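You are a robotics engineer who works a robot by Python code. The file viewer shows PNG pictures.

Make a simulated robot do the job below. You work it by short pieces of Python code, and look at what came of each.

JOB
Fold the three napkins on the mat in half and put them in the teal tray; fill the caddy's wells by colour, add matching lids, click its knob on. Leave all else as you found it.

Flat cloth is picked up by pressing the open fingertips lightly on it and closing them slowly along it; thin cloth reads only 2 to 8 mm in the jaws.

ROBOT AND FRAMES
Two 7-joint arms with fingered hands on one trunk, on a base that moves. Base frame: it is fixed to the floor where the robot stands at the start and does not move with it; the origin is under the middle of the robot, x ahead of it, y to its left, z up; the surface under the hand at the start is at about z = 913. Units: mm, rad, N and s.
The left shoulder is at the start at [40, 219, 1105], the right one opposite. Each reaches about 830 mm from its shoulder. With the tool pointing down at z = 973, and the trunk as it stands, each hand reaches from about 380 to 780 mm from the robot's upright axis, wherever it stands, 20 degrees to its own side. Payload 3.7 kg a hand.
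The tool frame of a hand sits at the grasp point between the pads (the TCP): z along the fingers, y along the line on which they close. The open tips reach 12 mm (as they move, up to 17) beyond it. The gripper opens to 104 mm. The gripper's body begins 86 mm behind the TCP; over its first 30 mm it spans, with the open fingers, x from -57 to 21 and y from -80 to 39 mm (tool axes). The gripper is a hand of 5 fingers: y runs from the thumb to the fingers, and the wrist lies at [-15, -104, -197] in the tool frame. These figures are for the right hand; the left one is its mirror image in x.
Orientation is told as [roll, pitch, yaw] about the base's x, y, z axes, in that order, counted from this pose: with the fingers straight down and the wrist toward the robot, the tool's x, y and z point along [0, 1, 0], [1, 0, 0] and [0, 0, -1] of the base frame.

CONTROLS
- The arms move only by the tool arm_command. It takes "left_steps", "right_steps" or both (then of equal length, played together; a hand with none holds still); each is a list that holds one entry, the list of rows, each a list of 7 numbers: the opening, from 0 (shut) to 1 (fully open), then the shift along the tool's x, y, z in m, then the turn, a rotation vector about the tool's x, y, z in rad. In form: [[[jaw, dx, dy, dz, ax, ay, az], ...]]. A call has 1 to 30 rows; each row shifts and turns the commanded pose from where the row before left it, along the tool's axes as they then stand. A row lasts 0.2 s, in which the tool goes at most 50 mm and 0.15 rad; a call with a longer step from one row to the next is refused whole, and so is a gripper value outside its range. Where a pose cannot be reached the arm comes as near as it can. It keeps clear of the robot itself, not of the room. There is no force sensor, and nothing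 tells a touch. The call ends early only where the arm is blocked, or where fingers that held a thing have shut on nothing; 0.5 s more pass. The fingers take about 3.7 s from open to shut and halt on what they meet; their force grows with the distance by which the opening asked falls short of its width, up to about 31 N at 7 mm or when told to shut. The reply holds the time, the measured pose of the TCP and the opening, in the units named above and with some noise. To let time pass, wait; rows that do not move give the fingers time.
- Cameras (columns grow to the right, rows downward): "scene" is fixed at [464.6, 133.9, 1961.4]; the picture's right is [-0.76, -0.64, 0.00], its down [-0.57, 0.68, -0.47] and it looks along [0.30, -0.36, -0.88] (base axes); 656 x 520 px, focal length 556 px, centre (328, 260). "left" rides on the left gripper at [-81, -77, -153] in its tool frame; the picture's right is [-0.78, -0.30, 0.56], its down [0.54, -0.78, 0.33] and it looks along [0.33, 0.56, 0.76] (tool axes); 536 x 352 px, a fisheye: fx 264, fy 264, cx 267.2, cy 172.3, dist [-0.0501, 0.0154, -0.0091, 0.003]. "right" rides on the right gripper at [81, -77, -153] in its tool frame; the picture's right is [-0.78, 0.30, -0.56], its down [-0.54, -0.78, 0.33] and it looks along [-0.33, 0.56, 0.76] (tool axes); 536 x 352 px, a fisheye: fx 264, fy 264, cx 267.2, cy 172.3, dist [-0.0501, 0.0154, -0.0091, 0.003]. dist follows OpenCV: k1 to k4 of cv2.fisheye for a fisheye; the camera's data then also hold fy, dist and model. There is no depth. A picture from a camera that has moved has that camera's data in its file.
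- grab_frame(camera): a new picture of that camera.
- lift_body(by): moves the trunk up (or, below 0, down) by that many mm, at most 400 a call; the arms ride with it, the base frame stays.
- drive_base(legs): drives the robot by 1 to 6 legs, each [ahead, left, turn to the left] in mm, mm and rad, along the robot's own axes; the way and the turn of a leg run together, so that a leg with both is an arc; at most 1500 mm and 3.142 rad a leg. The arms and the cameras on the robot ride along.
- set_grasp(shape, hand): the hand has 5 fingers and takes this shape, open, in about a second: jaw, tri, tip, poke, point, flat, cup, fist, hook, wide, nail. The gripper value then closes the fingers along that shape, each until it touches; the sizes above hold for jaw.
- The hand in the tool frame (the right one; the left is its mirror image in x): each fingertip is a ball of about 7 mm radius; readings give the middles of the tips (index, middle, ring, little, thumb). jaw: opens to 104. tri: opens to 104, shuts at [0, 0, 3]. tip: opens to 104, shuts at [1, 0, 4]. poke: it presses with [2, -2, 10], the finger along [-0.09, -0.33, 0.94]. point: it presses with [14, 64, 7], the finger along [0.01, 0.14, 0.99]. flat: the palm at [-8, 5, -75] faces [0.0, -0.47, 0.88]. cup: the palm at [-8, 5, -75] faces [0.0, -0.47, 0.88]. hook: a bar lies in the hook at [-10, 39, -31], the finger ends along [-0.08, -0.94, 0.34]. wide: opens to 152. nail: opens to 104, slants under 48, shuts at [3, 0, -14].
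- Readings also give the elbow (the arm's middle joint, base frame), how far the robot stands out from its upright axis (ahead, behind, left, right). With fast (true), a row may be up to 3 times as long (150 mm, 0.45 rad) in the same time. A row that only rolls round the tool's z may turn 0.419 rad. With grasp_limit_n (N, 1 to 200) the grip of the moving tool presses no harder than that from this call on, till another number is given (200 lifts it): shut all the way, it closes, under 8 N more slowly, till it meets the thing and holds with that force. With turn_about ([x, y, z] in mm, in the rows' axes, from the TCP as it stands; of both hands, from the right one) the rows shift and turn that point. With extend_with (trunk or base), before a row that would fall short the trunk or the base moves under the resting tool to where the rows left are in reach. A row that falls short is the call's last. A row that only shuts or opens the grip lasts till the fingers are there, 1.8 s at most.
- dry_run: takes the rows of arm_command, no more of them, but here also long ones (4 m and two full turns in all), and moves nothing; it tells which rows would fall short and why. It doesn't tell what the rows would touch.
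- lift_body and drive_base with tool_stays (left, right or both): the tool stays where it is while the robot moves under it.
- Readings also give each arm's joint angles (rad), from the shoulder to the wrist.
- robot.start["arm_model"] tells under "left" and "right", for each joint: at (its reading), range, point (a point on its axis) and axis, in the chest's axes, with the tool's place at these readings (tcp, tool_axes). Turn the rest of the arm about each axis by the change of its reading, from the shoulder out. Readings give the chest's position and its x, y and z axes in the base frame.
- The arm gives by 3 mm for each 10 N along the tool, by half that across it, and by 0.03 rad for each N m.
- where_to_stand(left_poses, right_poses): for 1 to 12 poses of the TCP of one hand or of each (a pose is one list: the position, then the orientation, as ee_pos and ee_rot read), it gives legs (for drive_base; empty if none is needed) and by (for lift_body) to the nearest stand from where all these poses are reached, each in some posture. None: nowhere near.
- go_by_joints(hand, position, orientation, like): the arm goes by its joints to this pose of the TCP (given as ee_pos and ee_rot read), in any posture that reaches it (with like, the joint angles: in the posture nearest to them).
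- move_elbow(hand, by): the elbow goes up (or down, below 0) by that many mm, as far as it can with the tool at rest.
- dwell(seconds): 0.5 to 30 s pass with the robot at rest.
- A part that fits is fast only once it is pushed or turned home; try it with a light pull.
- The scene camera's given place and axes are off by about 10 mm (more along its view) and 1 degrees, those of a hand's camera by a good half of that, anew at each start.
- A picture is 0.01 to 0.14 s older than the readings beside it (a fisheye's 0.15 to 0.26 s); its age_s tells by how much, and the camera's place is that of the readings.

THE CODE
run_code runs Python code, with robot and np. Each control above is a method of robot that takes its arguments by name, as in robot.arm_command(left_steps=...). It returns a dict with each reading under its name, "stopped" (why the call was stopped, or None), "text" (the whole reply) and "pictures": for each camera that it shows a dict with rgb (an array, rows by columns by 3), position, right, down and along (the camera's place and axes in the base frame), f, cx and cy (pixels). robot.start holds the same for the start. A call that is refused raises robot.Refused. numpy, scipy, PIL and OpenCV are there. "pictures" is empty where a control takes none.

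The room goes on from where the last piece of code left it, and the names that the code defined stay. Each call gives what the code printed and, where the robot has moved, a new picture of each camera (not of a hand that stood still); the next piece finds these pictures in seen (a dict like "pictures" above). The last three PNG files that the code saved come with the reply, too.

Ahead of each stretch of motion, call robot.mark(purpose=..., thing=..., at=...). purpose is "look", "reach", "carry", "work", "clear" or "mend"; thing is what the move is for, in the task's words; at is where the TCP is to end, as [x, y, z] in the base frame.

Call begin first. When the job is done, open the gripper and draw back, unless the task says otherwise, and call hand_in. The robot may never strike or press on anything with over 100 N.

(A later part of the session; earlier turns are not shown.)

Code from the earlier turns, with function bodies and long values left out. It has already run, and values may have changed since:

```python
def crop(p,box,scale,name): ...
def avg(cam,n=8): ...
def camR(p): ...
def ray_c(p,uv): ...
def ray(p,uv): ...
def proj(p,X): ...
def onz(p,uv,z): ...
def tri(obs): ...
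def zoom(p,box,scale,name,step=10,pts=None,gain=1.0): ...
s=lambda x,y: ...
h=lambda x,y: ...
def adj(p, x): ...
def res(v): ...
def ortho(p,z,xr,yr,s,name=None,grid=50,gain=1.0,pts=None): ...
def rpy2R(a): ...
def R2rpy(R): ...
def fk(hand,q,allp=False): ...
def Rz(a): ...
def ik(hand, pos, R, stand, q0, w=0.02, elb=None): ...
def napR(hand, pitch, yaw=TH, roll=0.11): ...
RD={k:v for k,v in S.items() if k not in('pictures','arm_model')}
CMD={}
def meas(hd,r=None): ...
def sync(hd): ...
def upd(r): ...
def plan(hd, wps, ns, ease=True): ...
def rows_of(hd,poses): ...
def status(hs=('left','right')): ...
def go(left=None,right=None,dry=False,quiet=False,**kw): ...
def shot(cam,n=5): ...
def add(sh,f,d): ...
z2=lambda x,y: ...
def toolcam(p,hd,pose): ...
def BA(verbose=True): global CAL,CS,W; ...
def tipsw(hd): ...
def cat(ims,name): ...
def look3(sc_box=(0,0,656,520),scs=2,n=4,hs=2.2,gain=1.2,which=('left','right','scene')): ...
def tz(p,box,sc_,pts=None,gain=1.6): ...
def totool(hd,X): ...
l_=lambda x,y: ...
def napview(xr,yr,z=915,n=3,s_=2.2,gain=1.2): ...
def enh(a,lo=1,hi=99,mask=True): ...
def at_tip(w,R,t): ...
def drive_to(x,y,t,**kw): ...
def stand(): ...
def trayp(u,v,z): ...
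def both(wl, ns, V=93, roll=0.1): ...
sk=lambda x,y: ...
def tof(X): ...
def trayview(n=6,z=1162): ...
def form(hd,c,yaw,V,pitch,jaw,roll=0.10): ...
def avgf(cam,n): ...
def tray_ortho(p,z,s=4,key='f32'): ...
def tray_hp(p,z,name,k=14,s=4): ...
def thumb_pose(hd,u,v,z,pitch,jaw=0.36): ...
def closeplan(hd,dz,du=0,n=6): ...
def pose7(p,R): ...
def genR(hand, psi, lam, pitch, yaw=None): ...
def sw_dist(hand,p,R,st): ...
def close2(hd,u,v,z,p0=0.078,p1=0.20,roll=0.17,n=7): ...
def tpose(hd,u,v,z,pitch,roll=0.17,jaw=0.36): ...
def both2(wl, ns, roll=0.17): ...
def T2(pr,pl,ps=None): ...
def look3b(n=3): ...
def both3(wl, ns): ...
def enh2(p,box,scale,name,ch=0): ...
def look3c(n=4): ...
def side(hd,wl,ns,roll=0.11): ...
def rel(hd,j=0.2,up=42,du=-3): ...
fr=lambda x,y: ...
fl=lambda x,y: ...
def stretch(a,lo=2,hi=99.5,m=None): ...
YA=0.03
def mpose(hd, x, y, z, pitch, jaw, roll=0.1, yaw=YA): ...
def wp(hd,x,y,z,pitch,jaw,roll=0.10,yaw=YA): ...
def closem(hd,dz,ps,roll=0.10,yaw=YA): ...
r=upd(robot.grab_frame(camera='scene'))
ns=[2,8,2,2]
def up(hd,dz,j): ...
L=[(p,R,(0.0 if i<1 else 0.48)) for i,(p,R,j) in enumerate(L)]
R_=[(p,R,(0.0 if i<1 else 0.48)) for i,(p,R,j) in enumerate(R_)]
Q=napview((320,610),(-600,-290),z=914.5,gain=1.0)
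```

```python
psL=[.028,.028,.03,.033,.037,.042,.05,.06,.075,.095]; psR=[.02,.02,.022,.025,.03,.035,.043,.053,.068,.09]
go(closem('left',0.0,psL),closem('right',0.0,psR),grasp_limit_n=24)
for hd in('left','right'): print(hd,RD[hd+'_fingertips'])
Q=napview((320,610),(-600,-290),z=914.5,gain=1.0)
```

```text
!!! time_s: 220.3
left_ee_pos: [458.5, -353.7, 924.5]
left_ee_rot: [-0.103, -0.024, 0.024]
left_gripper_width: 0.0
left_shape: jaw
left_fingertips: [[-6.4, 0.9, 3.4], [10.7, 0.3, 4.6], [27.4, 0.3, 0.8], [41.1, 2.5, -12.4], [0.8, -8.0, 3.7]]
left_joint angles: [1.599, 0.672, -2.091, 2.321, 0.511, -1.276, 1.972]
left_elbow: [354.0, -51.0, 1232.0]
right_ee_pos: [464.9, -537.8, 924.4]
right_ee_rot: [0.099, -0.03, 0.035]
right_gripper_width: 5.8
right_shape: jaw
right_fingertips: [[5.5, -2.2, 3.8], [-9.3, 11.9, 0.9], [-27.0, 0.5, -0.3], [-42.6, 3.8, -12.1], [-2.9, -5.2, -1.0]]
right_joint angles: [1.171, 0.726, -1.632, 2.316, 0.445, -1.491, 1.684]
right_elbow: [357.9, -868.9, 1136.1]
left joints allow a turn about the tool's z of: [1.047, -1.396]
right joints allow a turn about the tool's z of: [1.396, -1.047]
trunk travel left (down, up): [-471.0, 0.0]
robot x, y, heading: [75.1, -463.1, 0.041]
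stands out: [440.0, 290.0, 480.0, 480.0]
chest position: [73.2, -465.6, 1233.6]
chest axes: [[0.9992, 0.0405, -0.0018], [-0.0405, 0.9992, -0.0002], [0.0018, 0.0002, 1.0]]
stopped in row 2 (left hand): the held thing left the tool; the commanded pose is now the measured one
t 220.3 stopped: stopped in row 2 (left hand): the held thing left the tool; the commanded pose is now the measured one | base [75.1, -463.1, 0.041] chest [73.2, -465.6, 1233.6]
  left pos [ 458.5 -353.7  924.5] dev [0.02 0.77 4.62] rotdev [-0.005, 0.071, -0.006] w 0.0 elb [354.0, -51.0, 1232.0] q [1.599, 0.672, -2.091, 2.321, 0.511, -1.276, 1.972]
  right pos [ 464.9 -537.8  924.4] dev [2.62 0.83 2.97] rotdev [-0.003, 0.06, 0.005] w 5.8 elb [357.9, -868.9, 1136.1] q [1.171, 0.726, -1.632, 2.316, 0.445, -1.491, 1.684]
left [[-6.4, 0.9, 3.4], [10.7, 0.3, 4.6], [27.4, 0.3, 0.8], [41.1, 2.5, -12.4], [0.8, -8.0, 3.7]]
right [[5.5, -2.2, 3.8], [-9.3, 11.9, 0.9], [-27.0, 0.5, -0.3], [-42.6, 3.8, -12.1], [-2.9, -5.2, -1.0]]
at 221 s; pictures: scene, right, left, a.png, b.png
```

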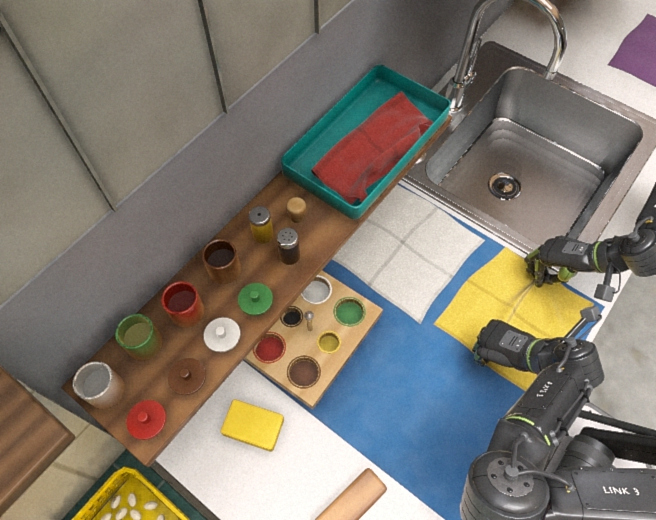

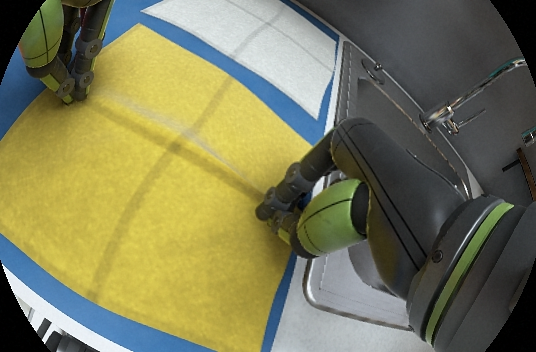

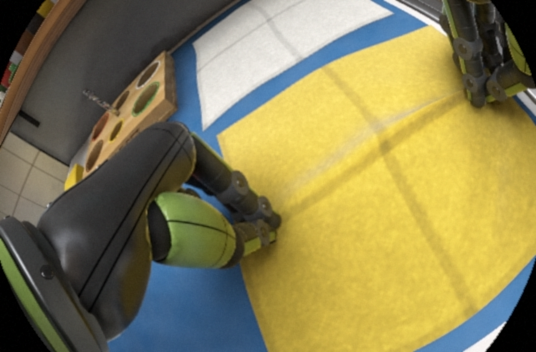

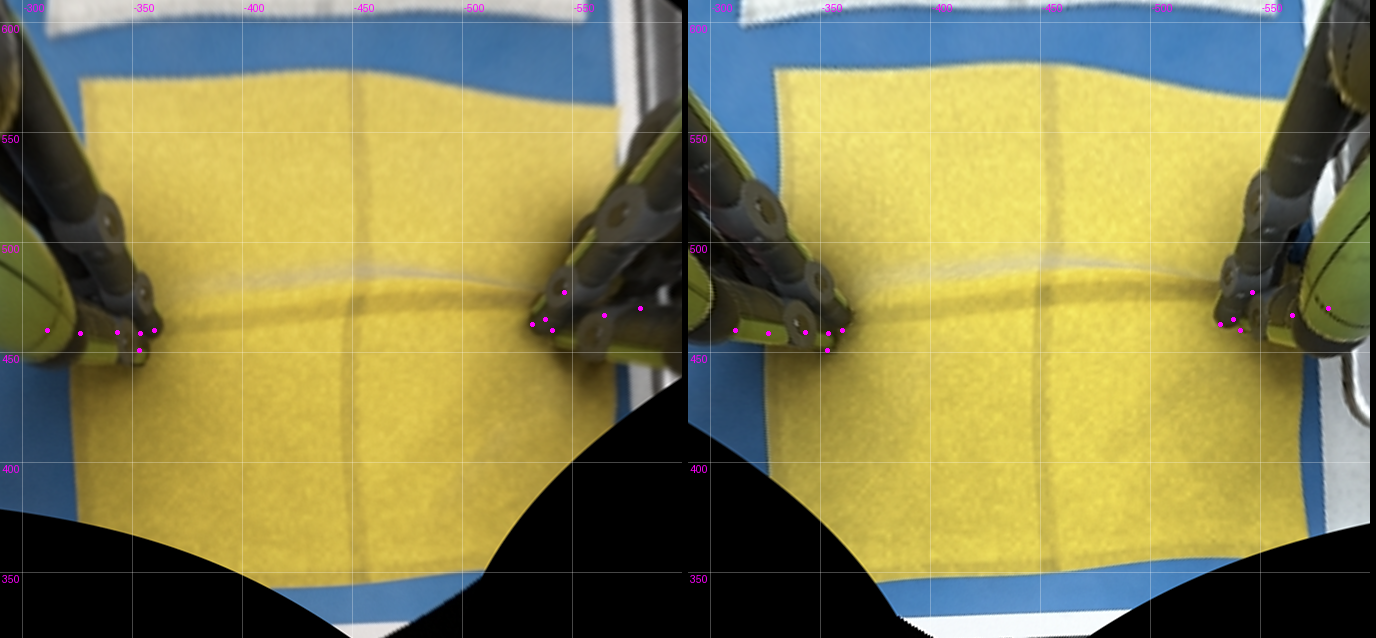

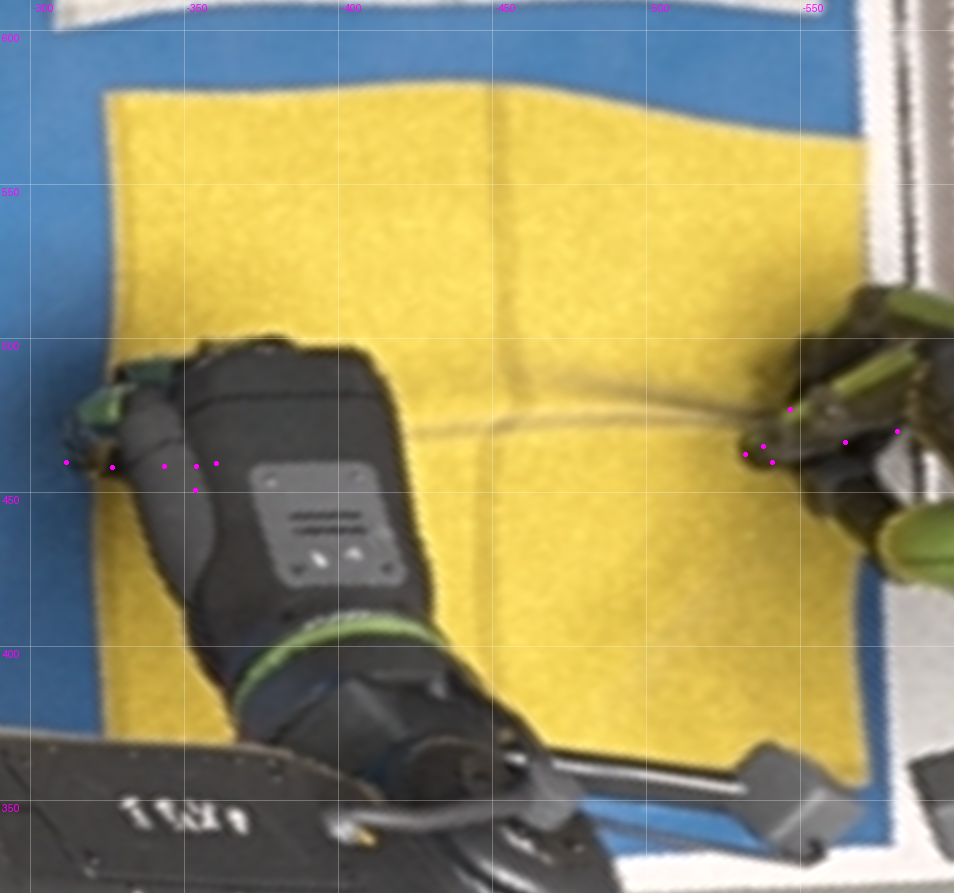

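```python
for hd in('left','right'): sync(hd); CMD[hd]=(CMD[hd][0],CMD[hd][1],0.0)
pR=CMD['right'][0].copy(); pR[2]-=2.2; RR_=genR('right',0,-0.10,0.02,YA)
R_=[(pR+np.array([0.3*i,0,0]),RR_,0.56) for i in range(11)]
CMD0=CMD['right']; CMD['right']=R_[-1]
R_+=plan('right',[mpose('right',434,-539,932,0.06,0.56)],[3]); CMD['right']=CMD0
L=plan('left',[up('left',10,0.0),mpose('left',429,-355.5,931,0.06,0.56)],[2,12])
L=[(p,R,(0.0 if i<1 else 0.56)) for i,(p,R,j) in enumerate(L)]
go(L,R_)
Q=napview((320,610),(-600,-290),z=914.5,gain=1.0)
```

```text
t 226.3 stopped: None | base [75.1, -463.1, 0.041] chest [74.0, -465.7, 1233.6]
  left pos [ 464.8 -354.5  935.1] dev [ 0.35 -0.14 -0.84] rotdev [-0.001, -0.001, 0.001] w 57.8 elb [354.0, -50.9, 1233.9] q [1.607, 0.672, -2.073, 2.332, 0.499, -1.307, 1.976]
  right pos [ 469.1 -539.5  936.3] dev [ 0.32 -0.99 -0.35] rotdev [-0.001, 0.002, -0.004] w 55.7 elb [359.0, -869.9, 1139.0] q [1.183, 0.73, -1.614, 2.335, 0.442, -1.518, 1.686]
at 226 s; pictures: scene, right, left, a.png, b.png
```

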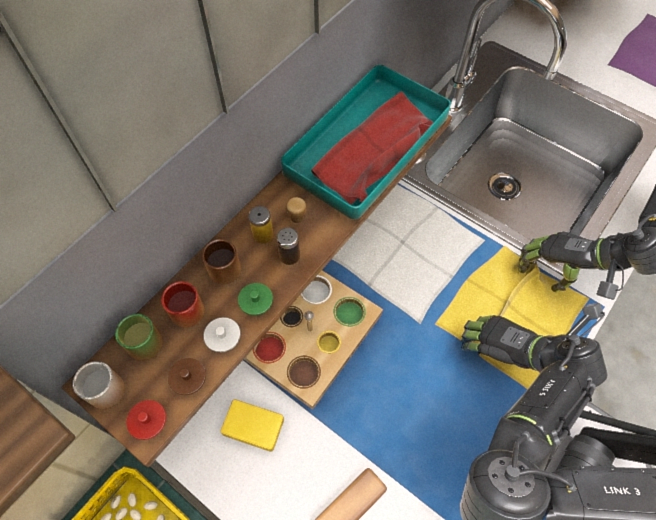

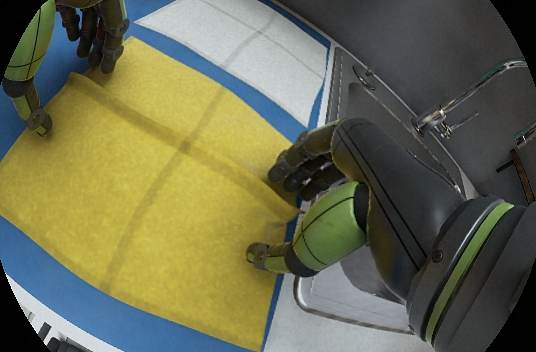

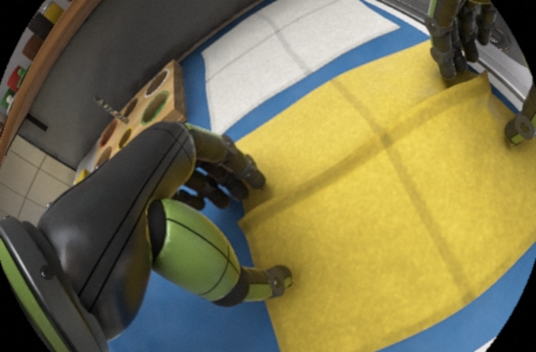

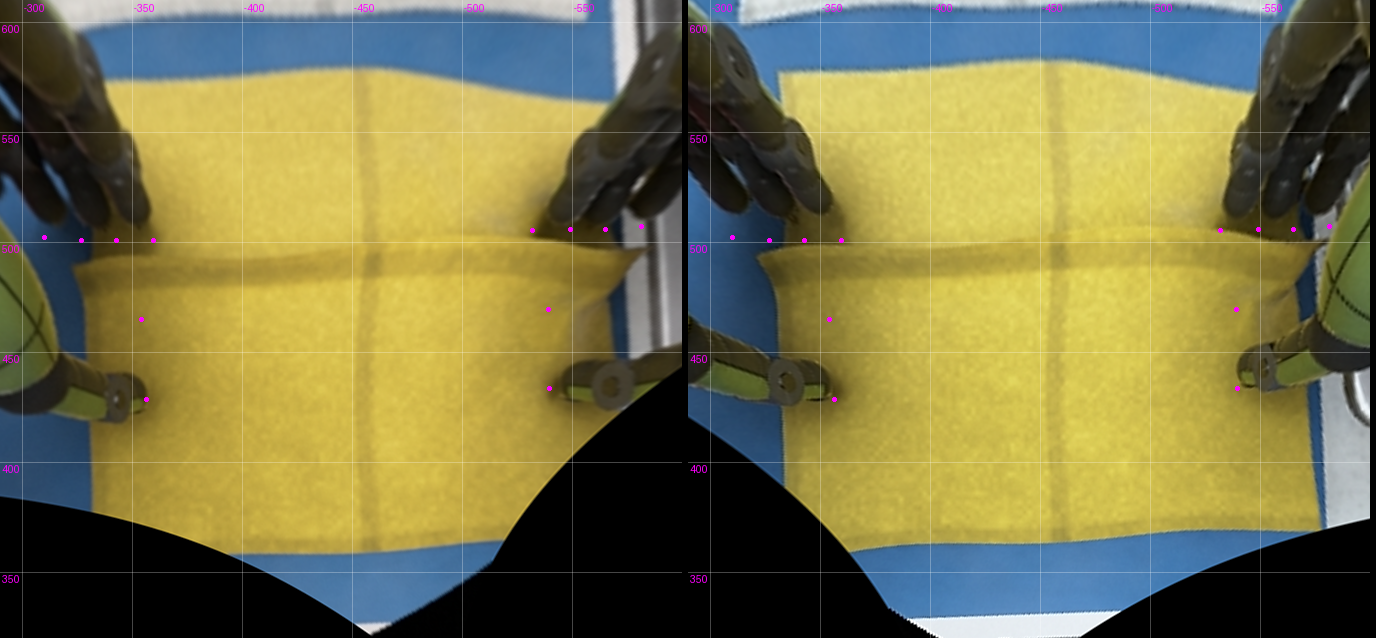

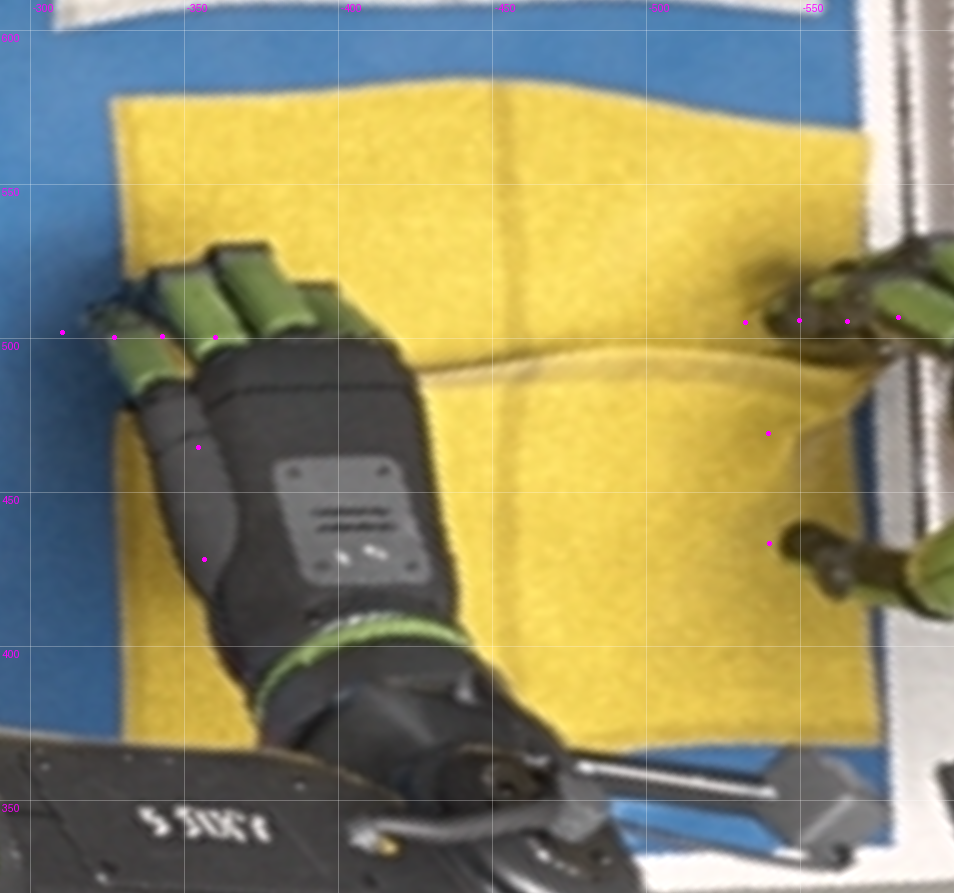

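```python
ns=[4,2,7,2]
L=plan('left',[mpose('left',451,-361,927,0.2,0.56),mpose('left',452,-361,917.6,0.2,0.56),mpose('left',425,-360,917.6,0.13,0.56),mpose('left',422,-360,917.4,0.065,0.56)],ns)
R_=plan('right',[mpose('right',460,-542,928,0.2,0.56),mpose('right',461,-542,919,0.2,0.56),mpose('right',415,-542,919,0.13,0.56),mpose('right',412,-542,918.8,0.065,0.56)],ns)
go(L,R_)
for hd in('left','right'): print(hd,np.round(tipsw(hd),1).tolist())
Q=napview((300,610),(-600,-290),z=914.5,gain=1.0)
```

```text
t 229.8 stopped: None | base [75.2, -463.1, 0.041] chest [74.4, -466.0, 1232.3]
  left pos [ 460.6 -359.9  926. ] dev [ 3.18 -1.04  3.48] rotdev [-0.003, -0.001, -0.002] w 65.1 elb [359.1, -58.2, 1229.0] q [1.592, 0.642, -2.096, 2.332, 0.463, -1.321, 2.014]
  right pos [ 449.4 -542.1  926.6] dev [ 2.64 -0.58  2.97] rotdev [0.007, -0.005, -0.006] w 62.9 elb [351.1, -873.1, 1124.8] q [1.127, 0.74, -1.635, 2.391, 0.358, -1.553, 1.719]
left [[496.3, -365.5, 924.7], [496.6, -348.4, 923.3], [496.4, -332.7, 925.8], [498.0, -315.9, 936.5], [419.2, -361.2, 919.0]]
right [[485.5, -534.6, 926.5], [486.2, -552.0, 924.2], [485.9, -567.7, 925.7], [488.5, -584.3, 936.7], [410.3, -543.3, 920.3]]
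at 230 s; pictures: scene, right, left, a.png, b.png
```

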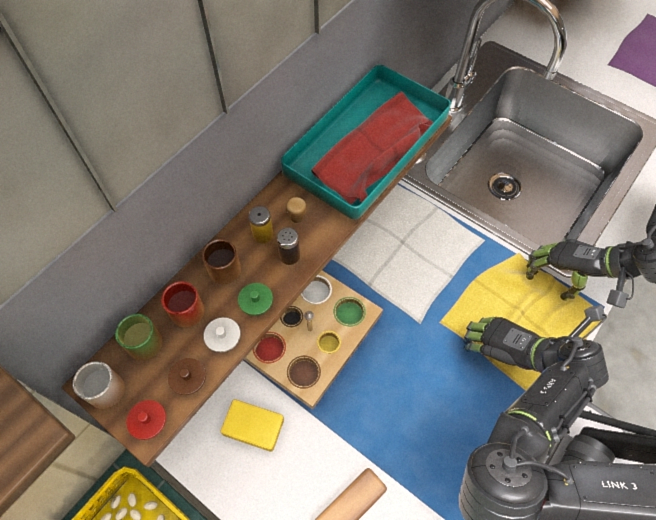

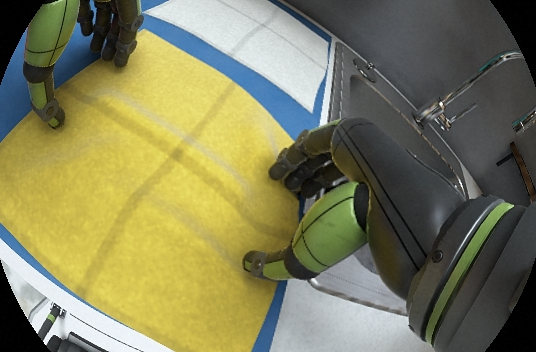

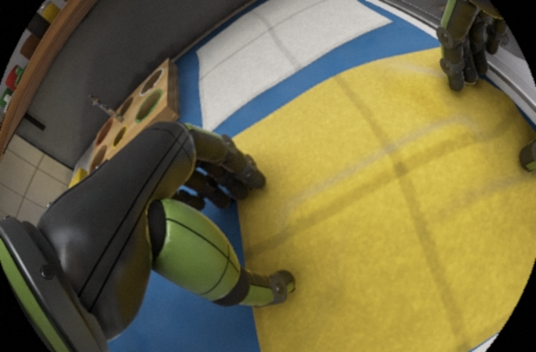

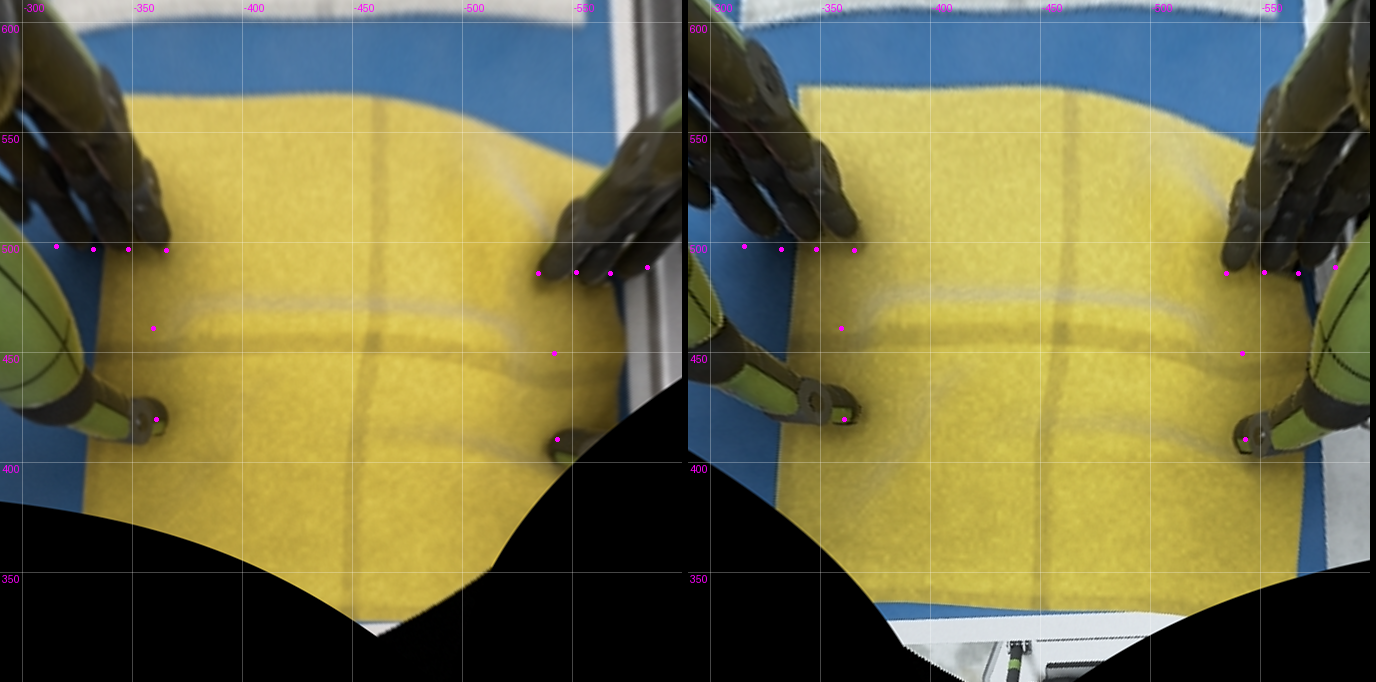

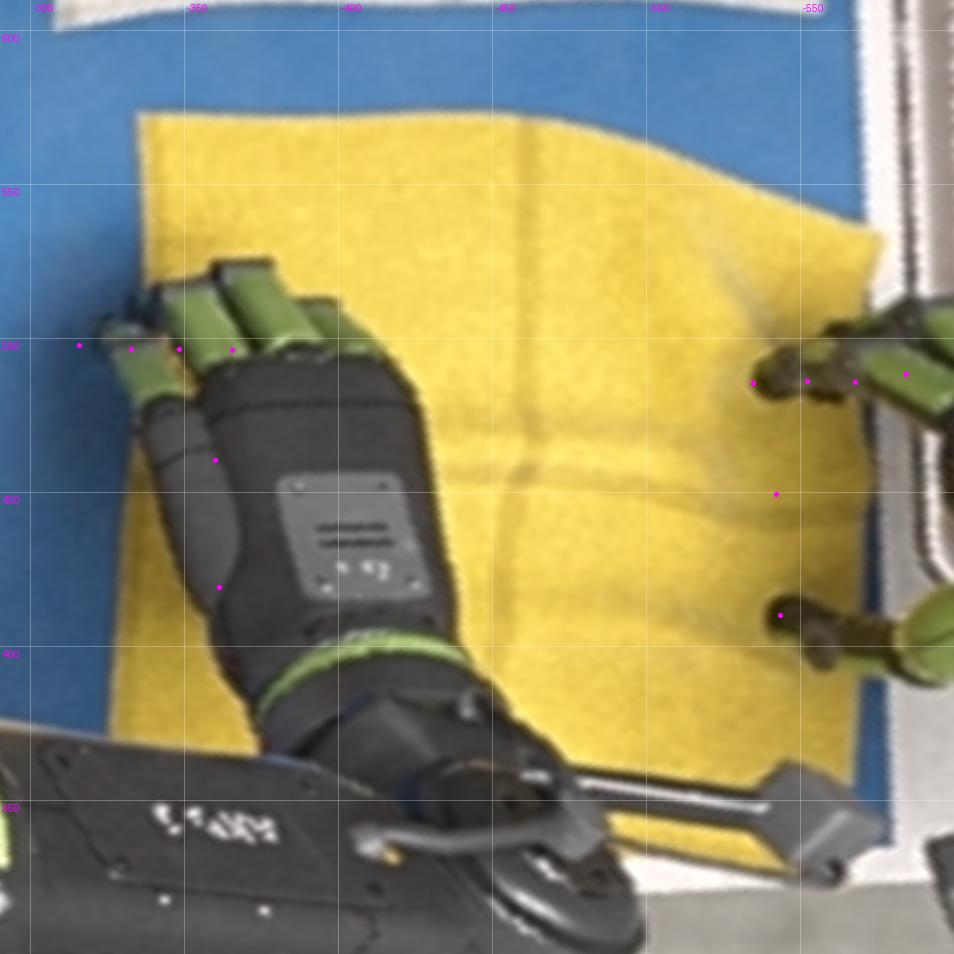

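```python
ns=[2,7]
L=plan('left',[mpose('left',422,-360,917.5,0.17,0.56),mpose('left',449,-360,917.5,0.24,0.5)],ns)
R_=plan('right',[mpose('right',412,-542,918.8,0.17,0.56),mpose('right',439,-542,918.8,0.24,0.5)],ns)
go(L,R_)
for hd in('left','right'): print(hd,np.round(tipsw(hd),1).tolist())
Q=napview((300,610),(-600,-290),z=914.5,gain=1.0)
```

```text
t 233.3 stopped: None | base [75.3, -463.1, 0.041] chest [74.8, -466.1, 1232.7]
  left pos [ 483.8 -359.7  930.6] dev [ 3.84 -0.71  2.63] rotdev [-0.001, -0.008, 0.001] w 50.2 elb [360.9, -62.2, 1212.1] q [1.532, 0.628, -2.122, 2.325, 0.222, -1.417, 2.066]
  right pos [ 470.2 -542.2  931.6] dev [ 0.84 -0.55  2.74] rotdev [0.001, -0.01, 0.0] w 50.1 elb [348.0, -872.0, 1119.0] q [1.103, 0.737, -1.705, 2.389, 0.105, -1.566, 1.747]
left [[516.6, -364.8, 934.5], [516.8, -347.8, 934.2], [516.2, -331.7, 936.0], [515.0, -315.4, 946.5], [454.3, -361.4, 919.6]]
right [[502.7, -535.3, 936.4], [504.6, -551.8, 935.0], [504.9, -568.2, 936.7], [503.2, -585.1, 948.0], [440.4, -542.1, 922.5]]
at 234 s; pictures: scene, right, left, a.png, b.png
```

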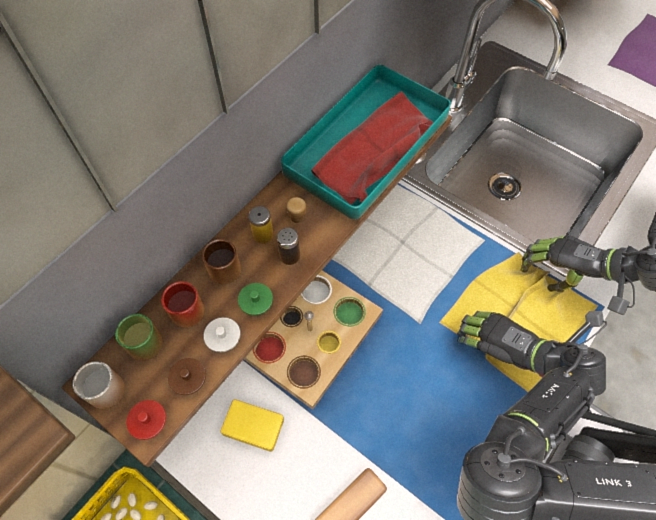

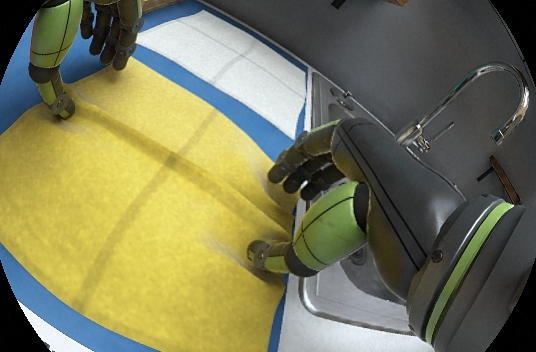

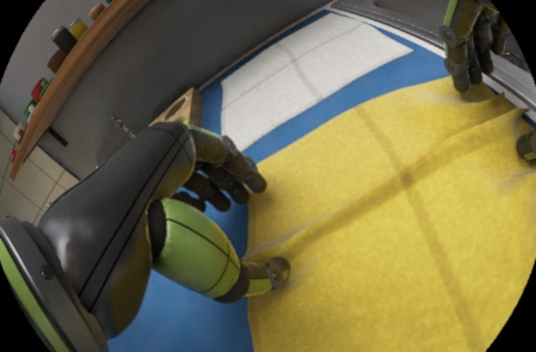

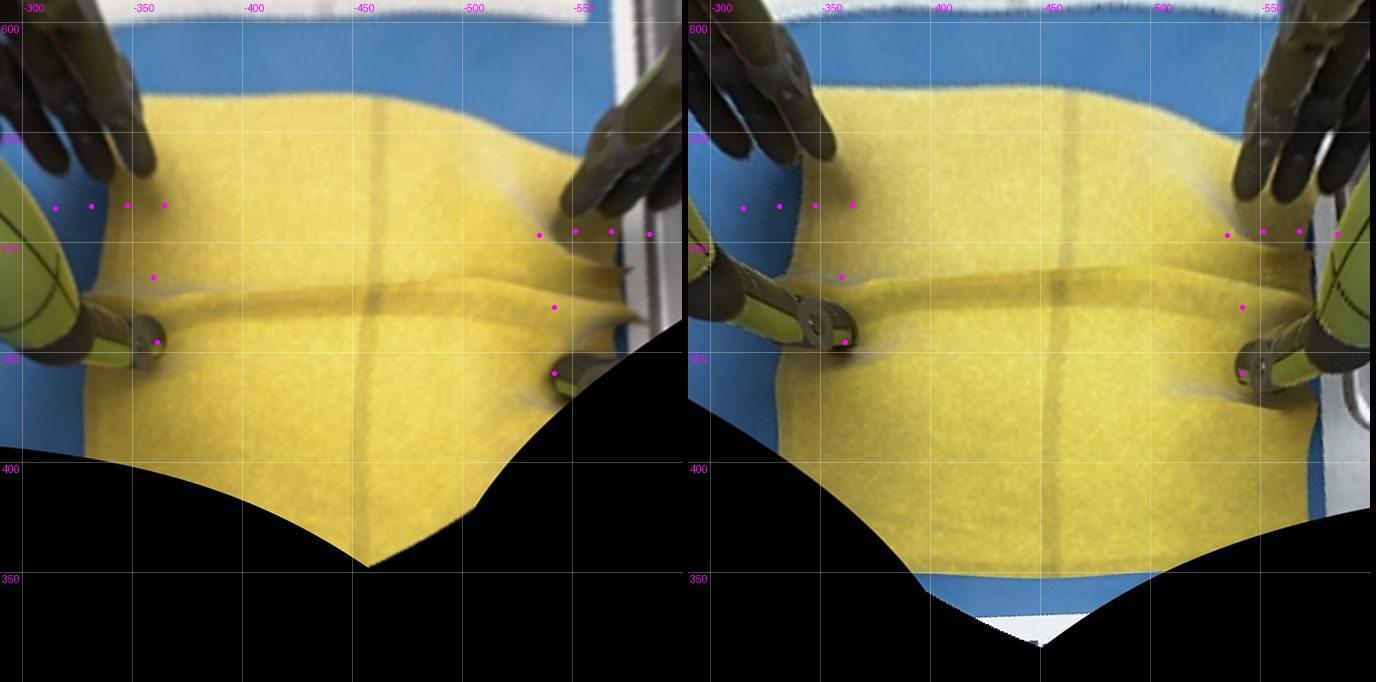

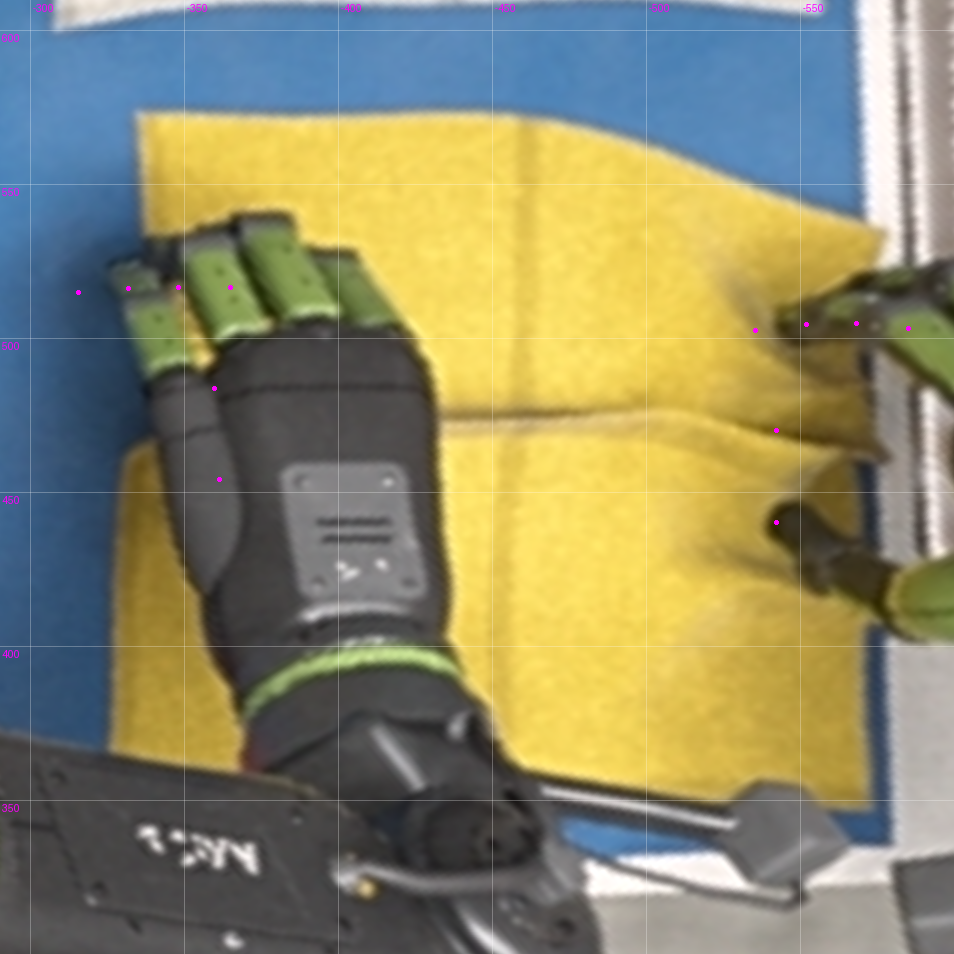

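```python
robot.mark(purpose='reach',thing='yellow napkin',at=[465,-451,923])
ns=[2,5,3]
L=plan('left',[mpose('left',451,-360,925,0.24,0.42),mpose('left',440,-360,925,0.26,0.26),mpose('left',439.5,-360,917.3,0.08,0.26)],ns)
R_=plan('right',[mpose('right',440,-542,922,0.26,0.42),mpose('right',439,-542,923,0.3,0.23),mpose('right',438.5,-542,918.9,0.08,0.23)],ns)
go(L,R_)
for hd in('left','right'): print(hd,np.round(tipsw(hd),1).tolist())
Q={c:shot(c,3) for c in('right','left')}
zoom(Q['right'],(10,40,330,300),4,'a.png',gain=1.0,step=20); zoom(Q['left'],(216,50,536,310),4,'b.png',gain=1.0,step=20)
```

```text
t 236.1 stopped: None | base [75.2, -463.1, 0.041] chest [73.1, -466.0, 1233.6]
  left pos [ 460.6 -360.   924.4] dev [ 1.3  -0.67  2.7 ] rotdev [-0.002, -0.002, -0.0] w 28.2 elb [358.9, -58.1, 1222.1] q [1.562, 0.646, -2.087, 2.33, 0.429, -1.339, 2.012]
  right pos [ 454.1 -542.2  925.4] dev [-1.99 -0.17  2.53] rotdev [0.003, -0.004, -0.004] w 24.6 elb [351.9, -872.9, 1129.0] q [1.141, 0.74, -1.662, 2.375, 0.339, -1.534, 1.728]
left [[482.0, -364.9, 922.7], [481.8, -349.4, 922.2], [481.5, -332.7, 923.2], [481.7, -316.0, 933.6], [441.9, -360.6, 920.0]]
right [[472.7, -534.6, 923.5], [474.2, -552.6, 922.2], [474.8, -568.8, 924.7], [475.5, -585.1, 935.3], [437.5, -543.1, 921.7]]
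at 236 s; pictures: scene, right, left, a.png, b.png
```

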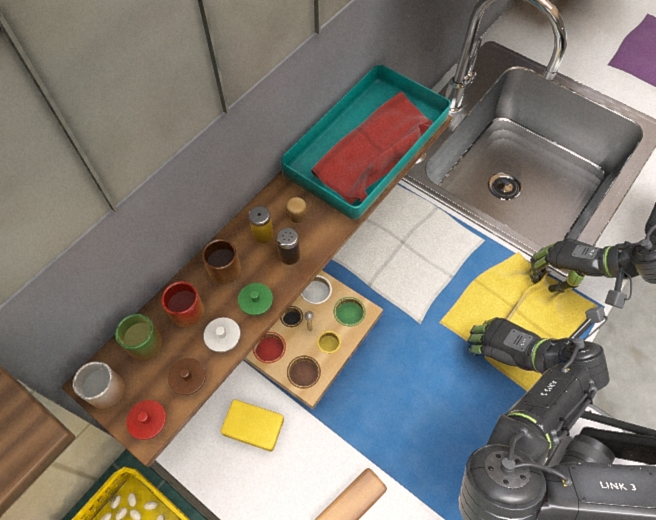

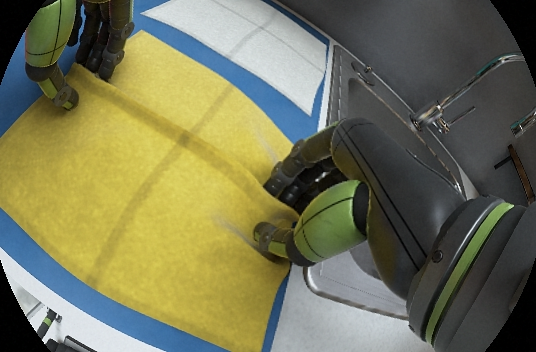

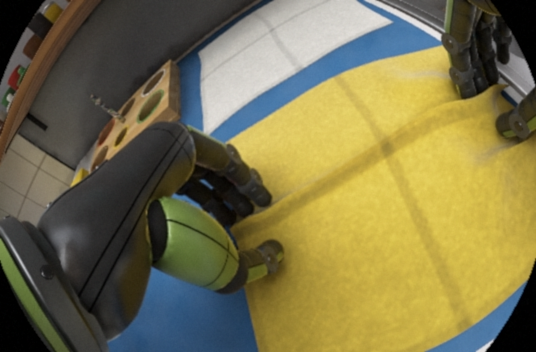

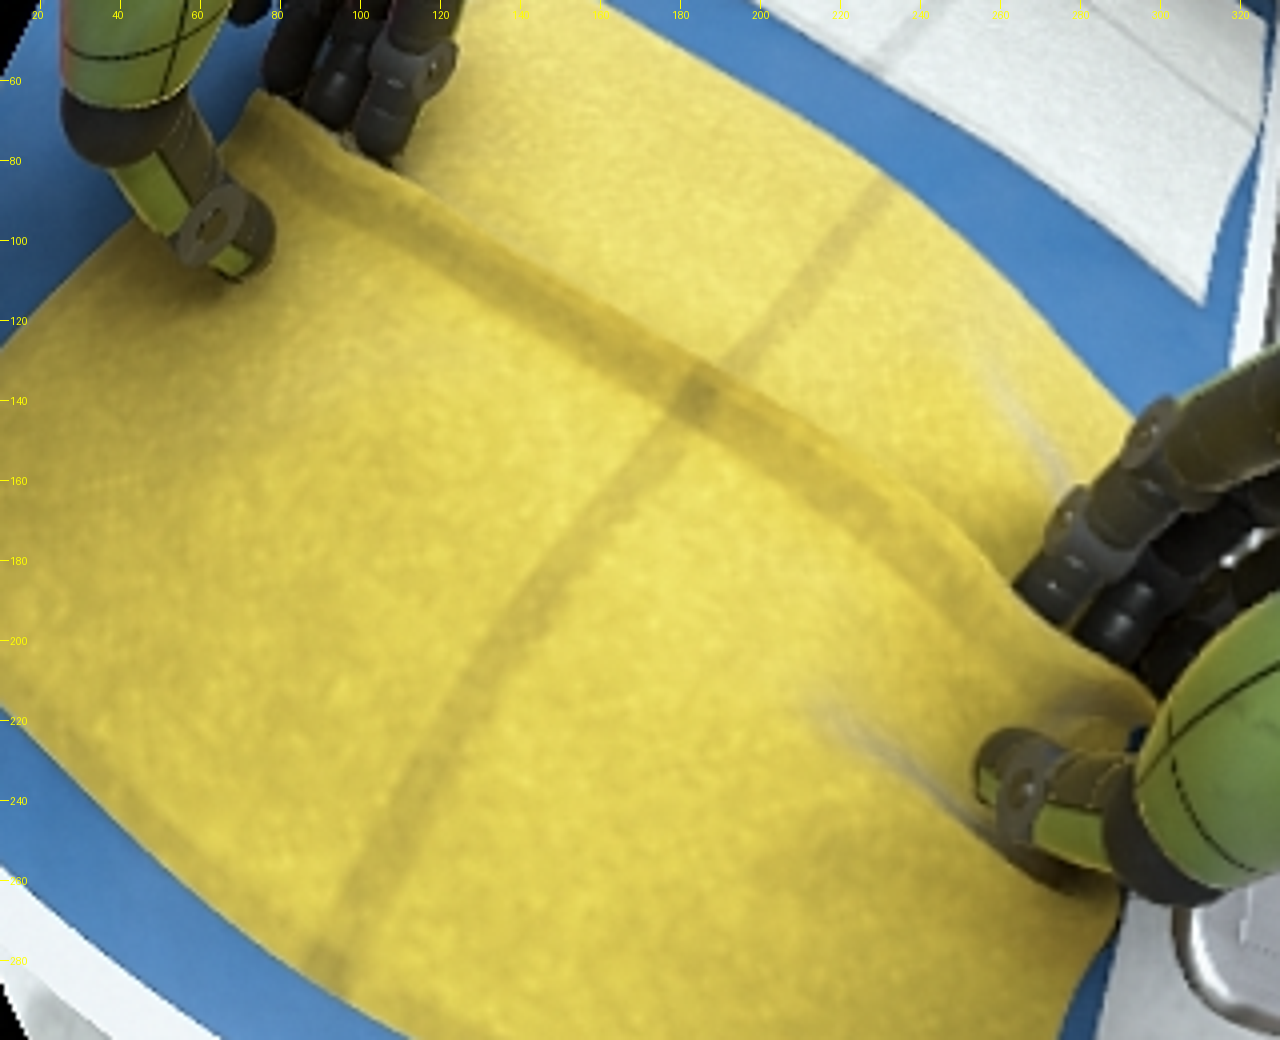

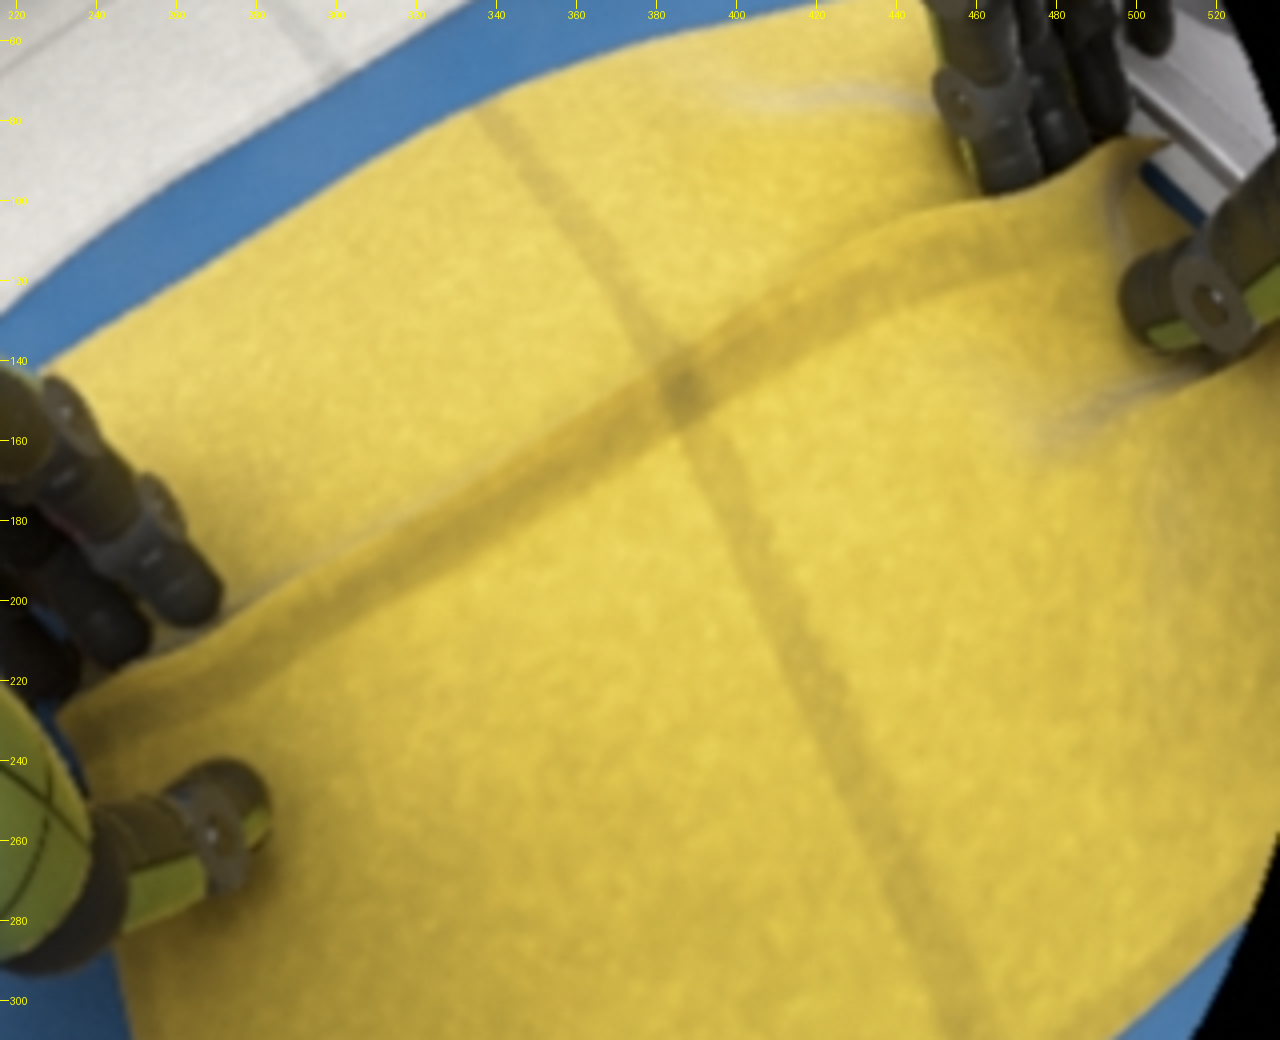

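```python
def closef(hd,dx,dz,n=5):
    p,R,j=CMD[hd]; rows=[(p+np.array([dx,0,dz])*(i+1)/n,R,0.0) for i in range(n)]
    return rows+[rows[-1]]
r=go(closef('left',5,-0.8),closef('right',8,-0.8),grasp_limit_n=18)
for hd in('left','right'): print(hd,RD[hd+'_fingertips'])
if r['stopped']:
    for hd in('left','right'): sync(hd); CMD[hd]=(CMD[hd][0],CMD[hd][1],0.0)
robot.mark(purpose='work',thing='yellow napkin',at=[466,-451,968])
go(plan('left',[up('left',46,0)],[5]),plan('right',[up('right',45,0)],[5]))
Q={c:shot(c,3) for c in('right','left')}
zoom(Q['right'],(10,40,330,340),3.6,'a.png',gain=1.0,step=20); zoom(Q['left'],(216,50,536,350),3.6,'b.png',gain=1.0,step=20)
```

```text
t 237.9 stopped: None | base [75.2, -463.1, 0.041] chest [70.9, -465.9, 1233.8]
  left pos [ 462.1 -360.8  925.1] dev [-2.2  -1.47  4.2 ] rotdev [-0.003, 0.004, -0.002] w 0.2 elb [359.0, -58.0, 1223.0] q [1.567, 0.646, -2.082, 2.316, 0.447, -1.321, 1.998]
  right pos [ 459.1 -542.5  925.1] dev [-4.99 -0.47  3.03] rotdev [0.003, 0.002, 0.0] w 0.0 elb [351.9, -874.0, 1130.9] q [1.147, 0.742, -1.651, 2.351, 0.358, -1.51, 1.71]
left [[-5.8, -0.9, 2.1], [10.9, 1.5, 3.0], [26.6, -1.2, 0.4], [43.3, 2.0, -12.5], [0.1, -18.6, 3.4]]
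right [[8.7, 0.8, 3.2], [-11.3, 1.4, 2.4], [-27.0, -1.2, -0.7], [-43.5, 2.3, -12.1], [1.4, -12.1, 2.3]]
t 240.1 stopped: None | base [75.1, -463.1, 0.041] chest [73.6, -466.0, 1233.8]
  left pos [ 464.2 -359.9  965.6] dev [-0.1  -0.57 -1.3 ] rotdev [0.0, -0.004, 0.001] w 0.0 elb [355.1, -53.2, 1251.1] q [1.669, 0.667, -2.026, 2.377, 0.572, -1.353, 1.967]
  right pos [ 463.4 -542.9  966.6] dev [-0.69 -0.87 -0.47] rotdev [0.003, -0.004, -0.004] w 0.0 elb [359.0, -873.9, 1149.1] q [1.218, 0.745, -1.564, 2.409, 0.485, -1.583, 1.681]
at 241 s; pictures: scene, right, left, a.png, b.png
```

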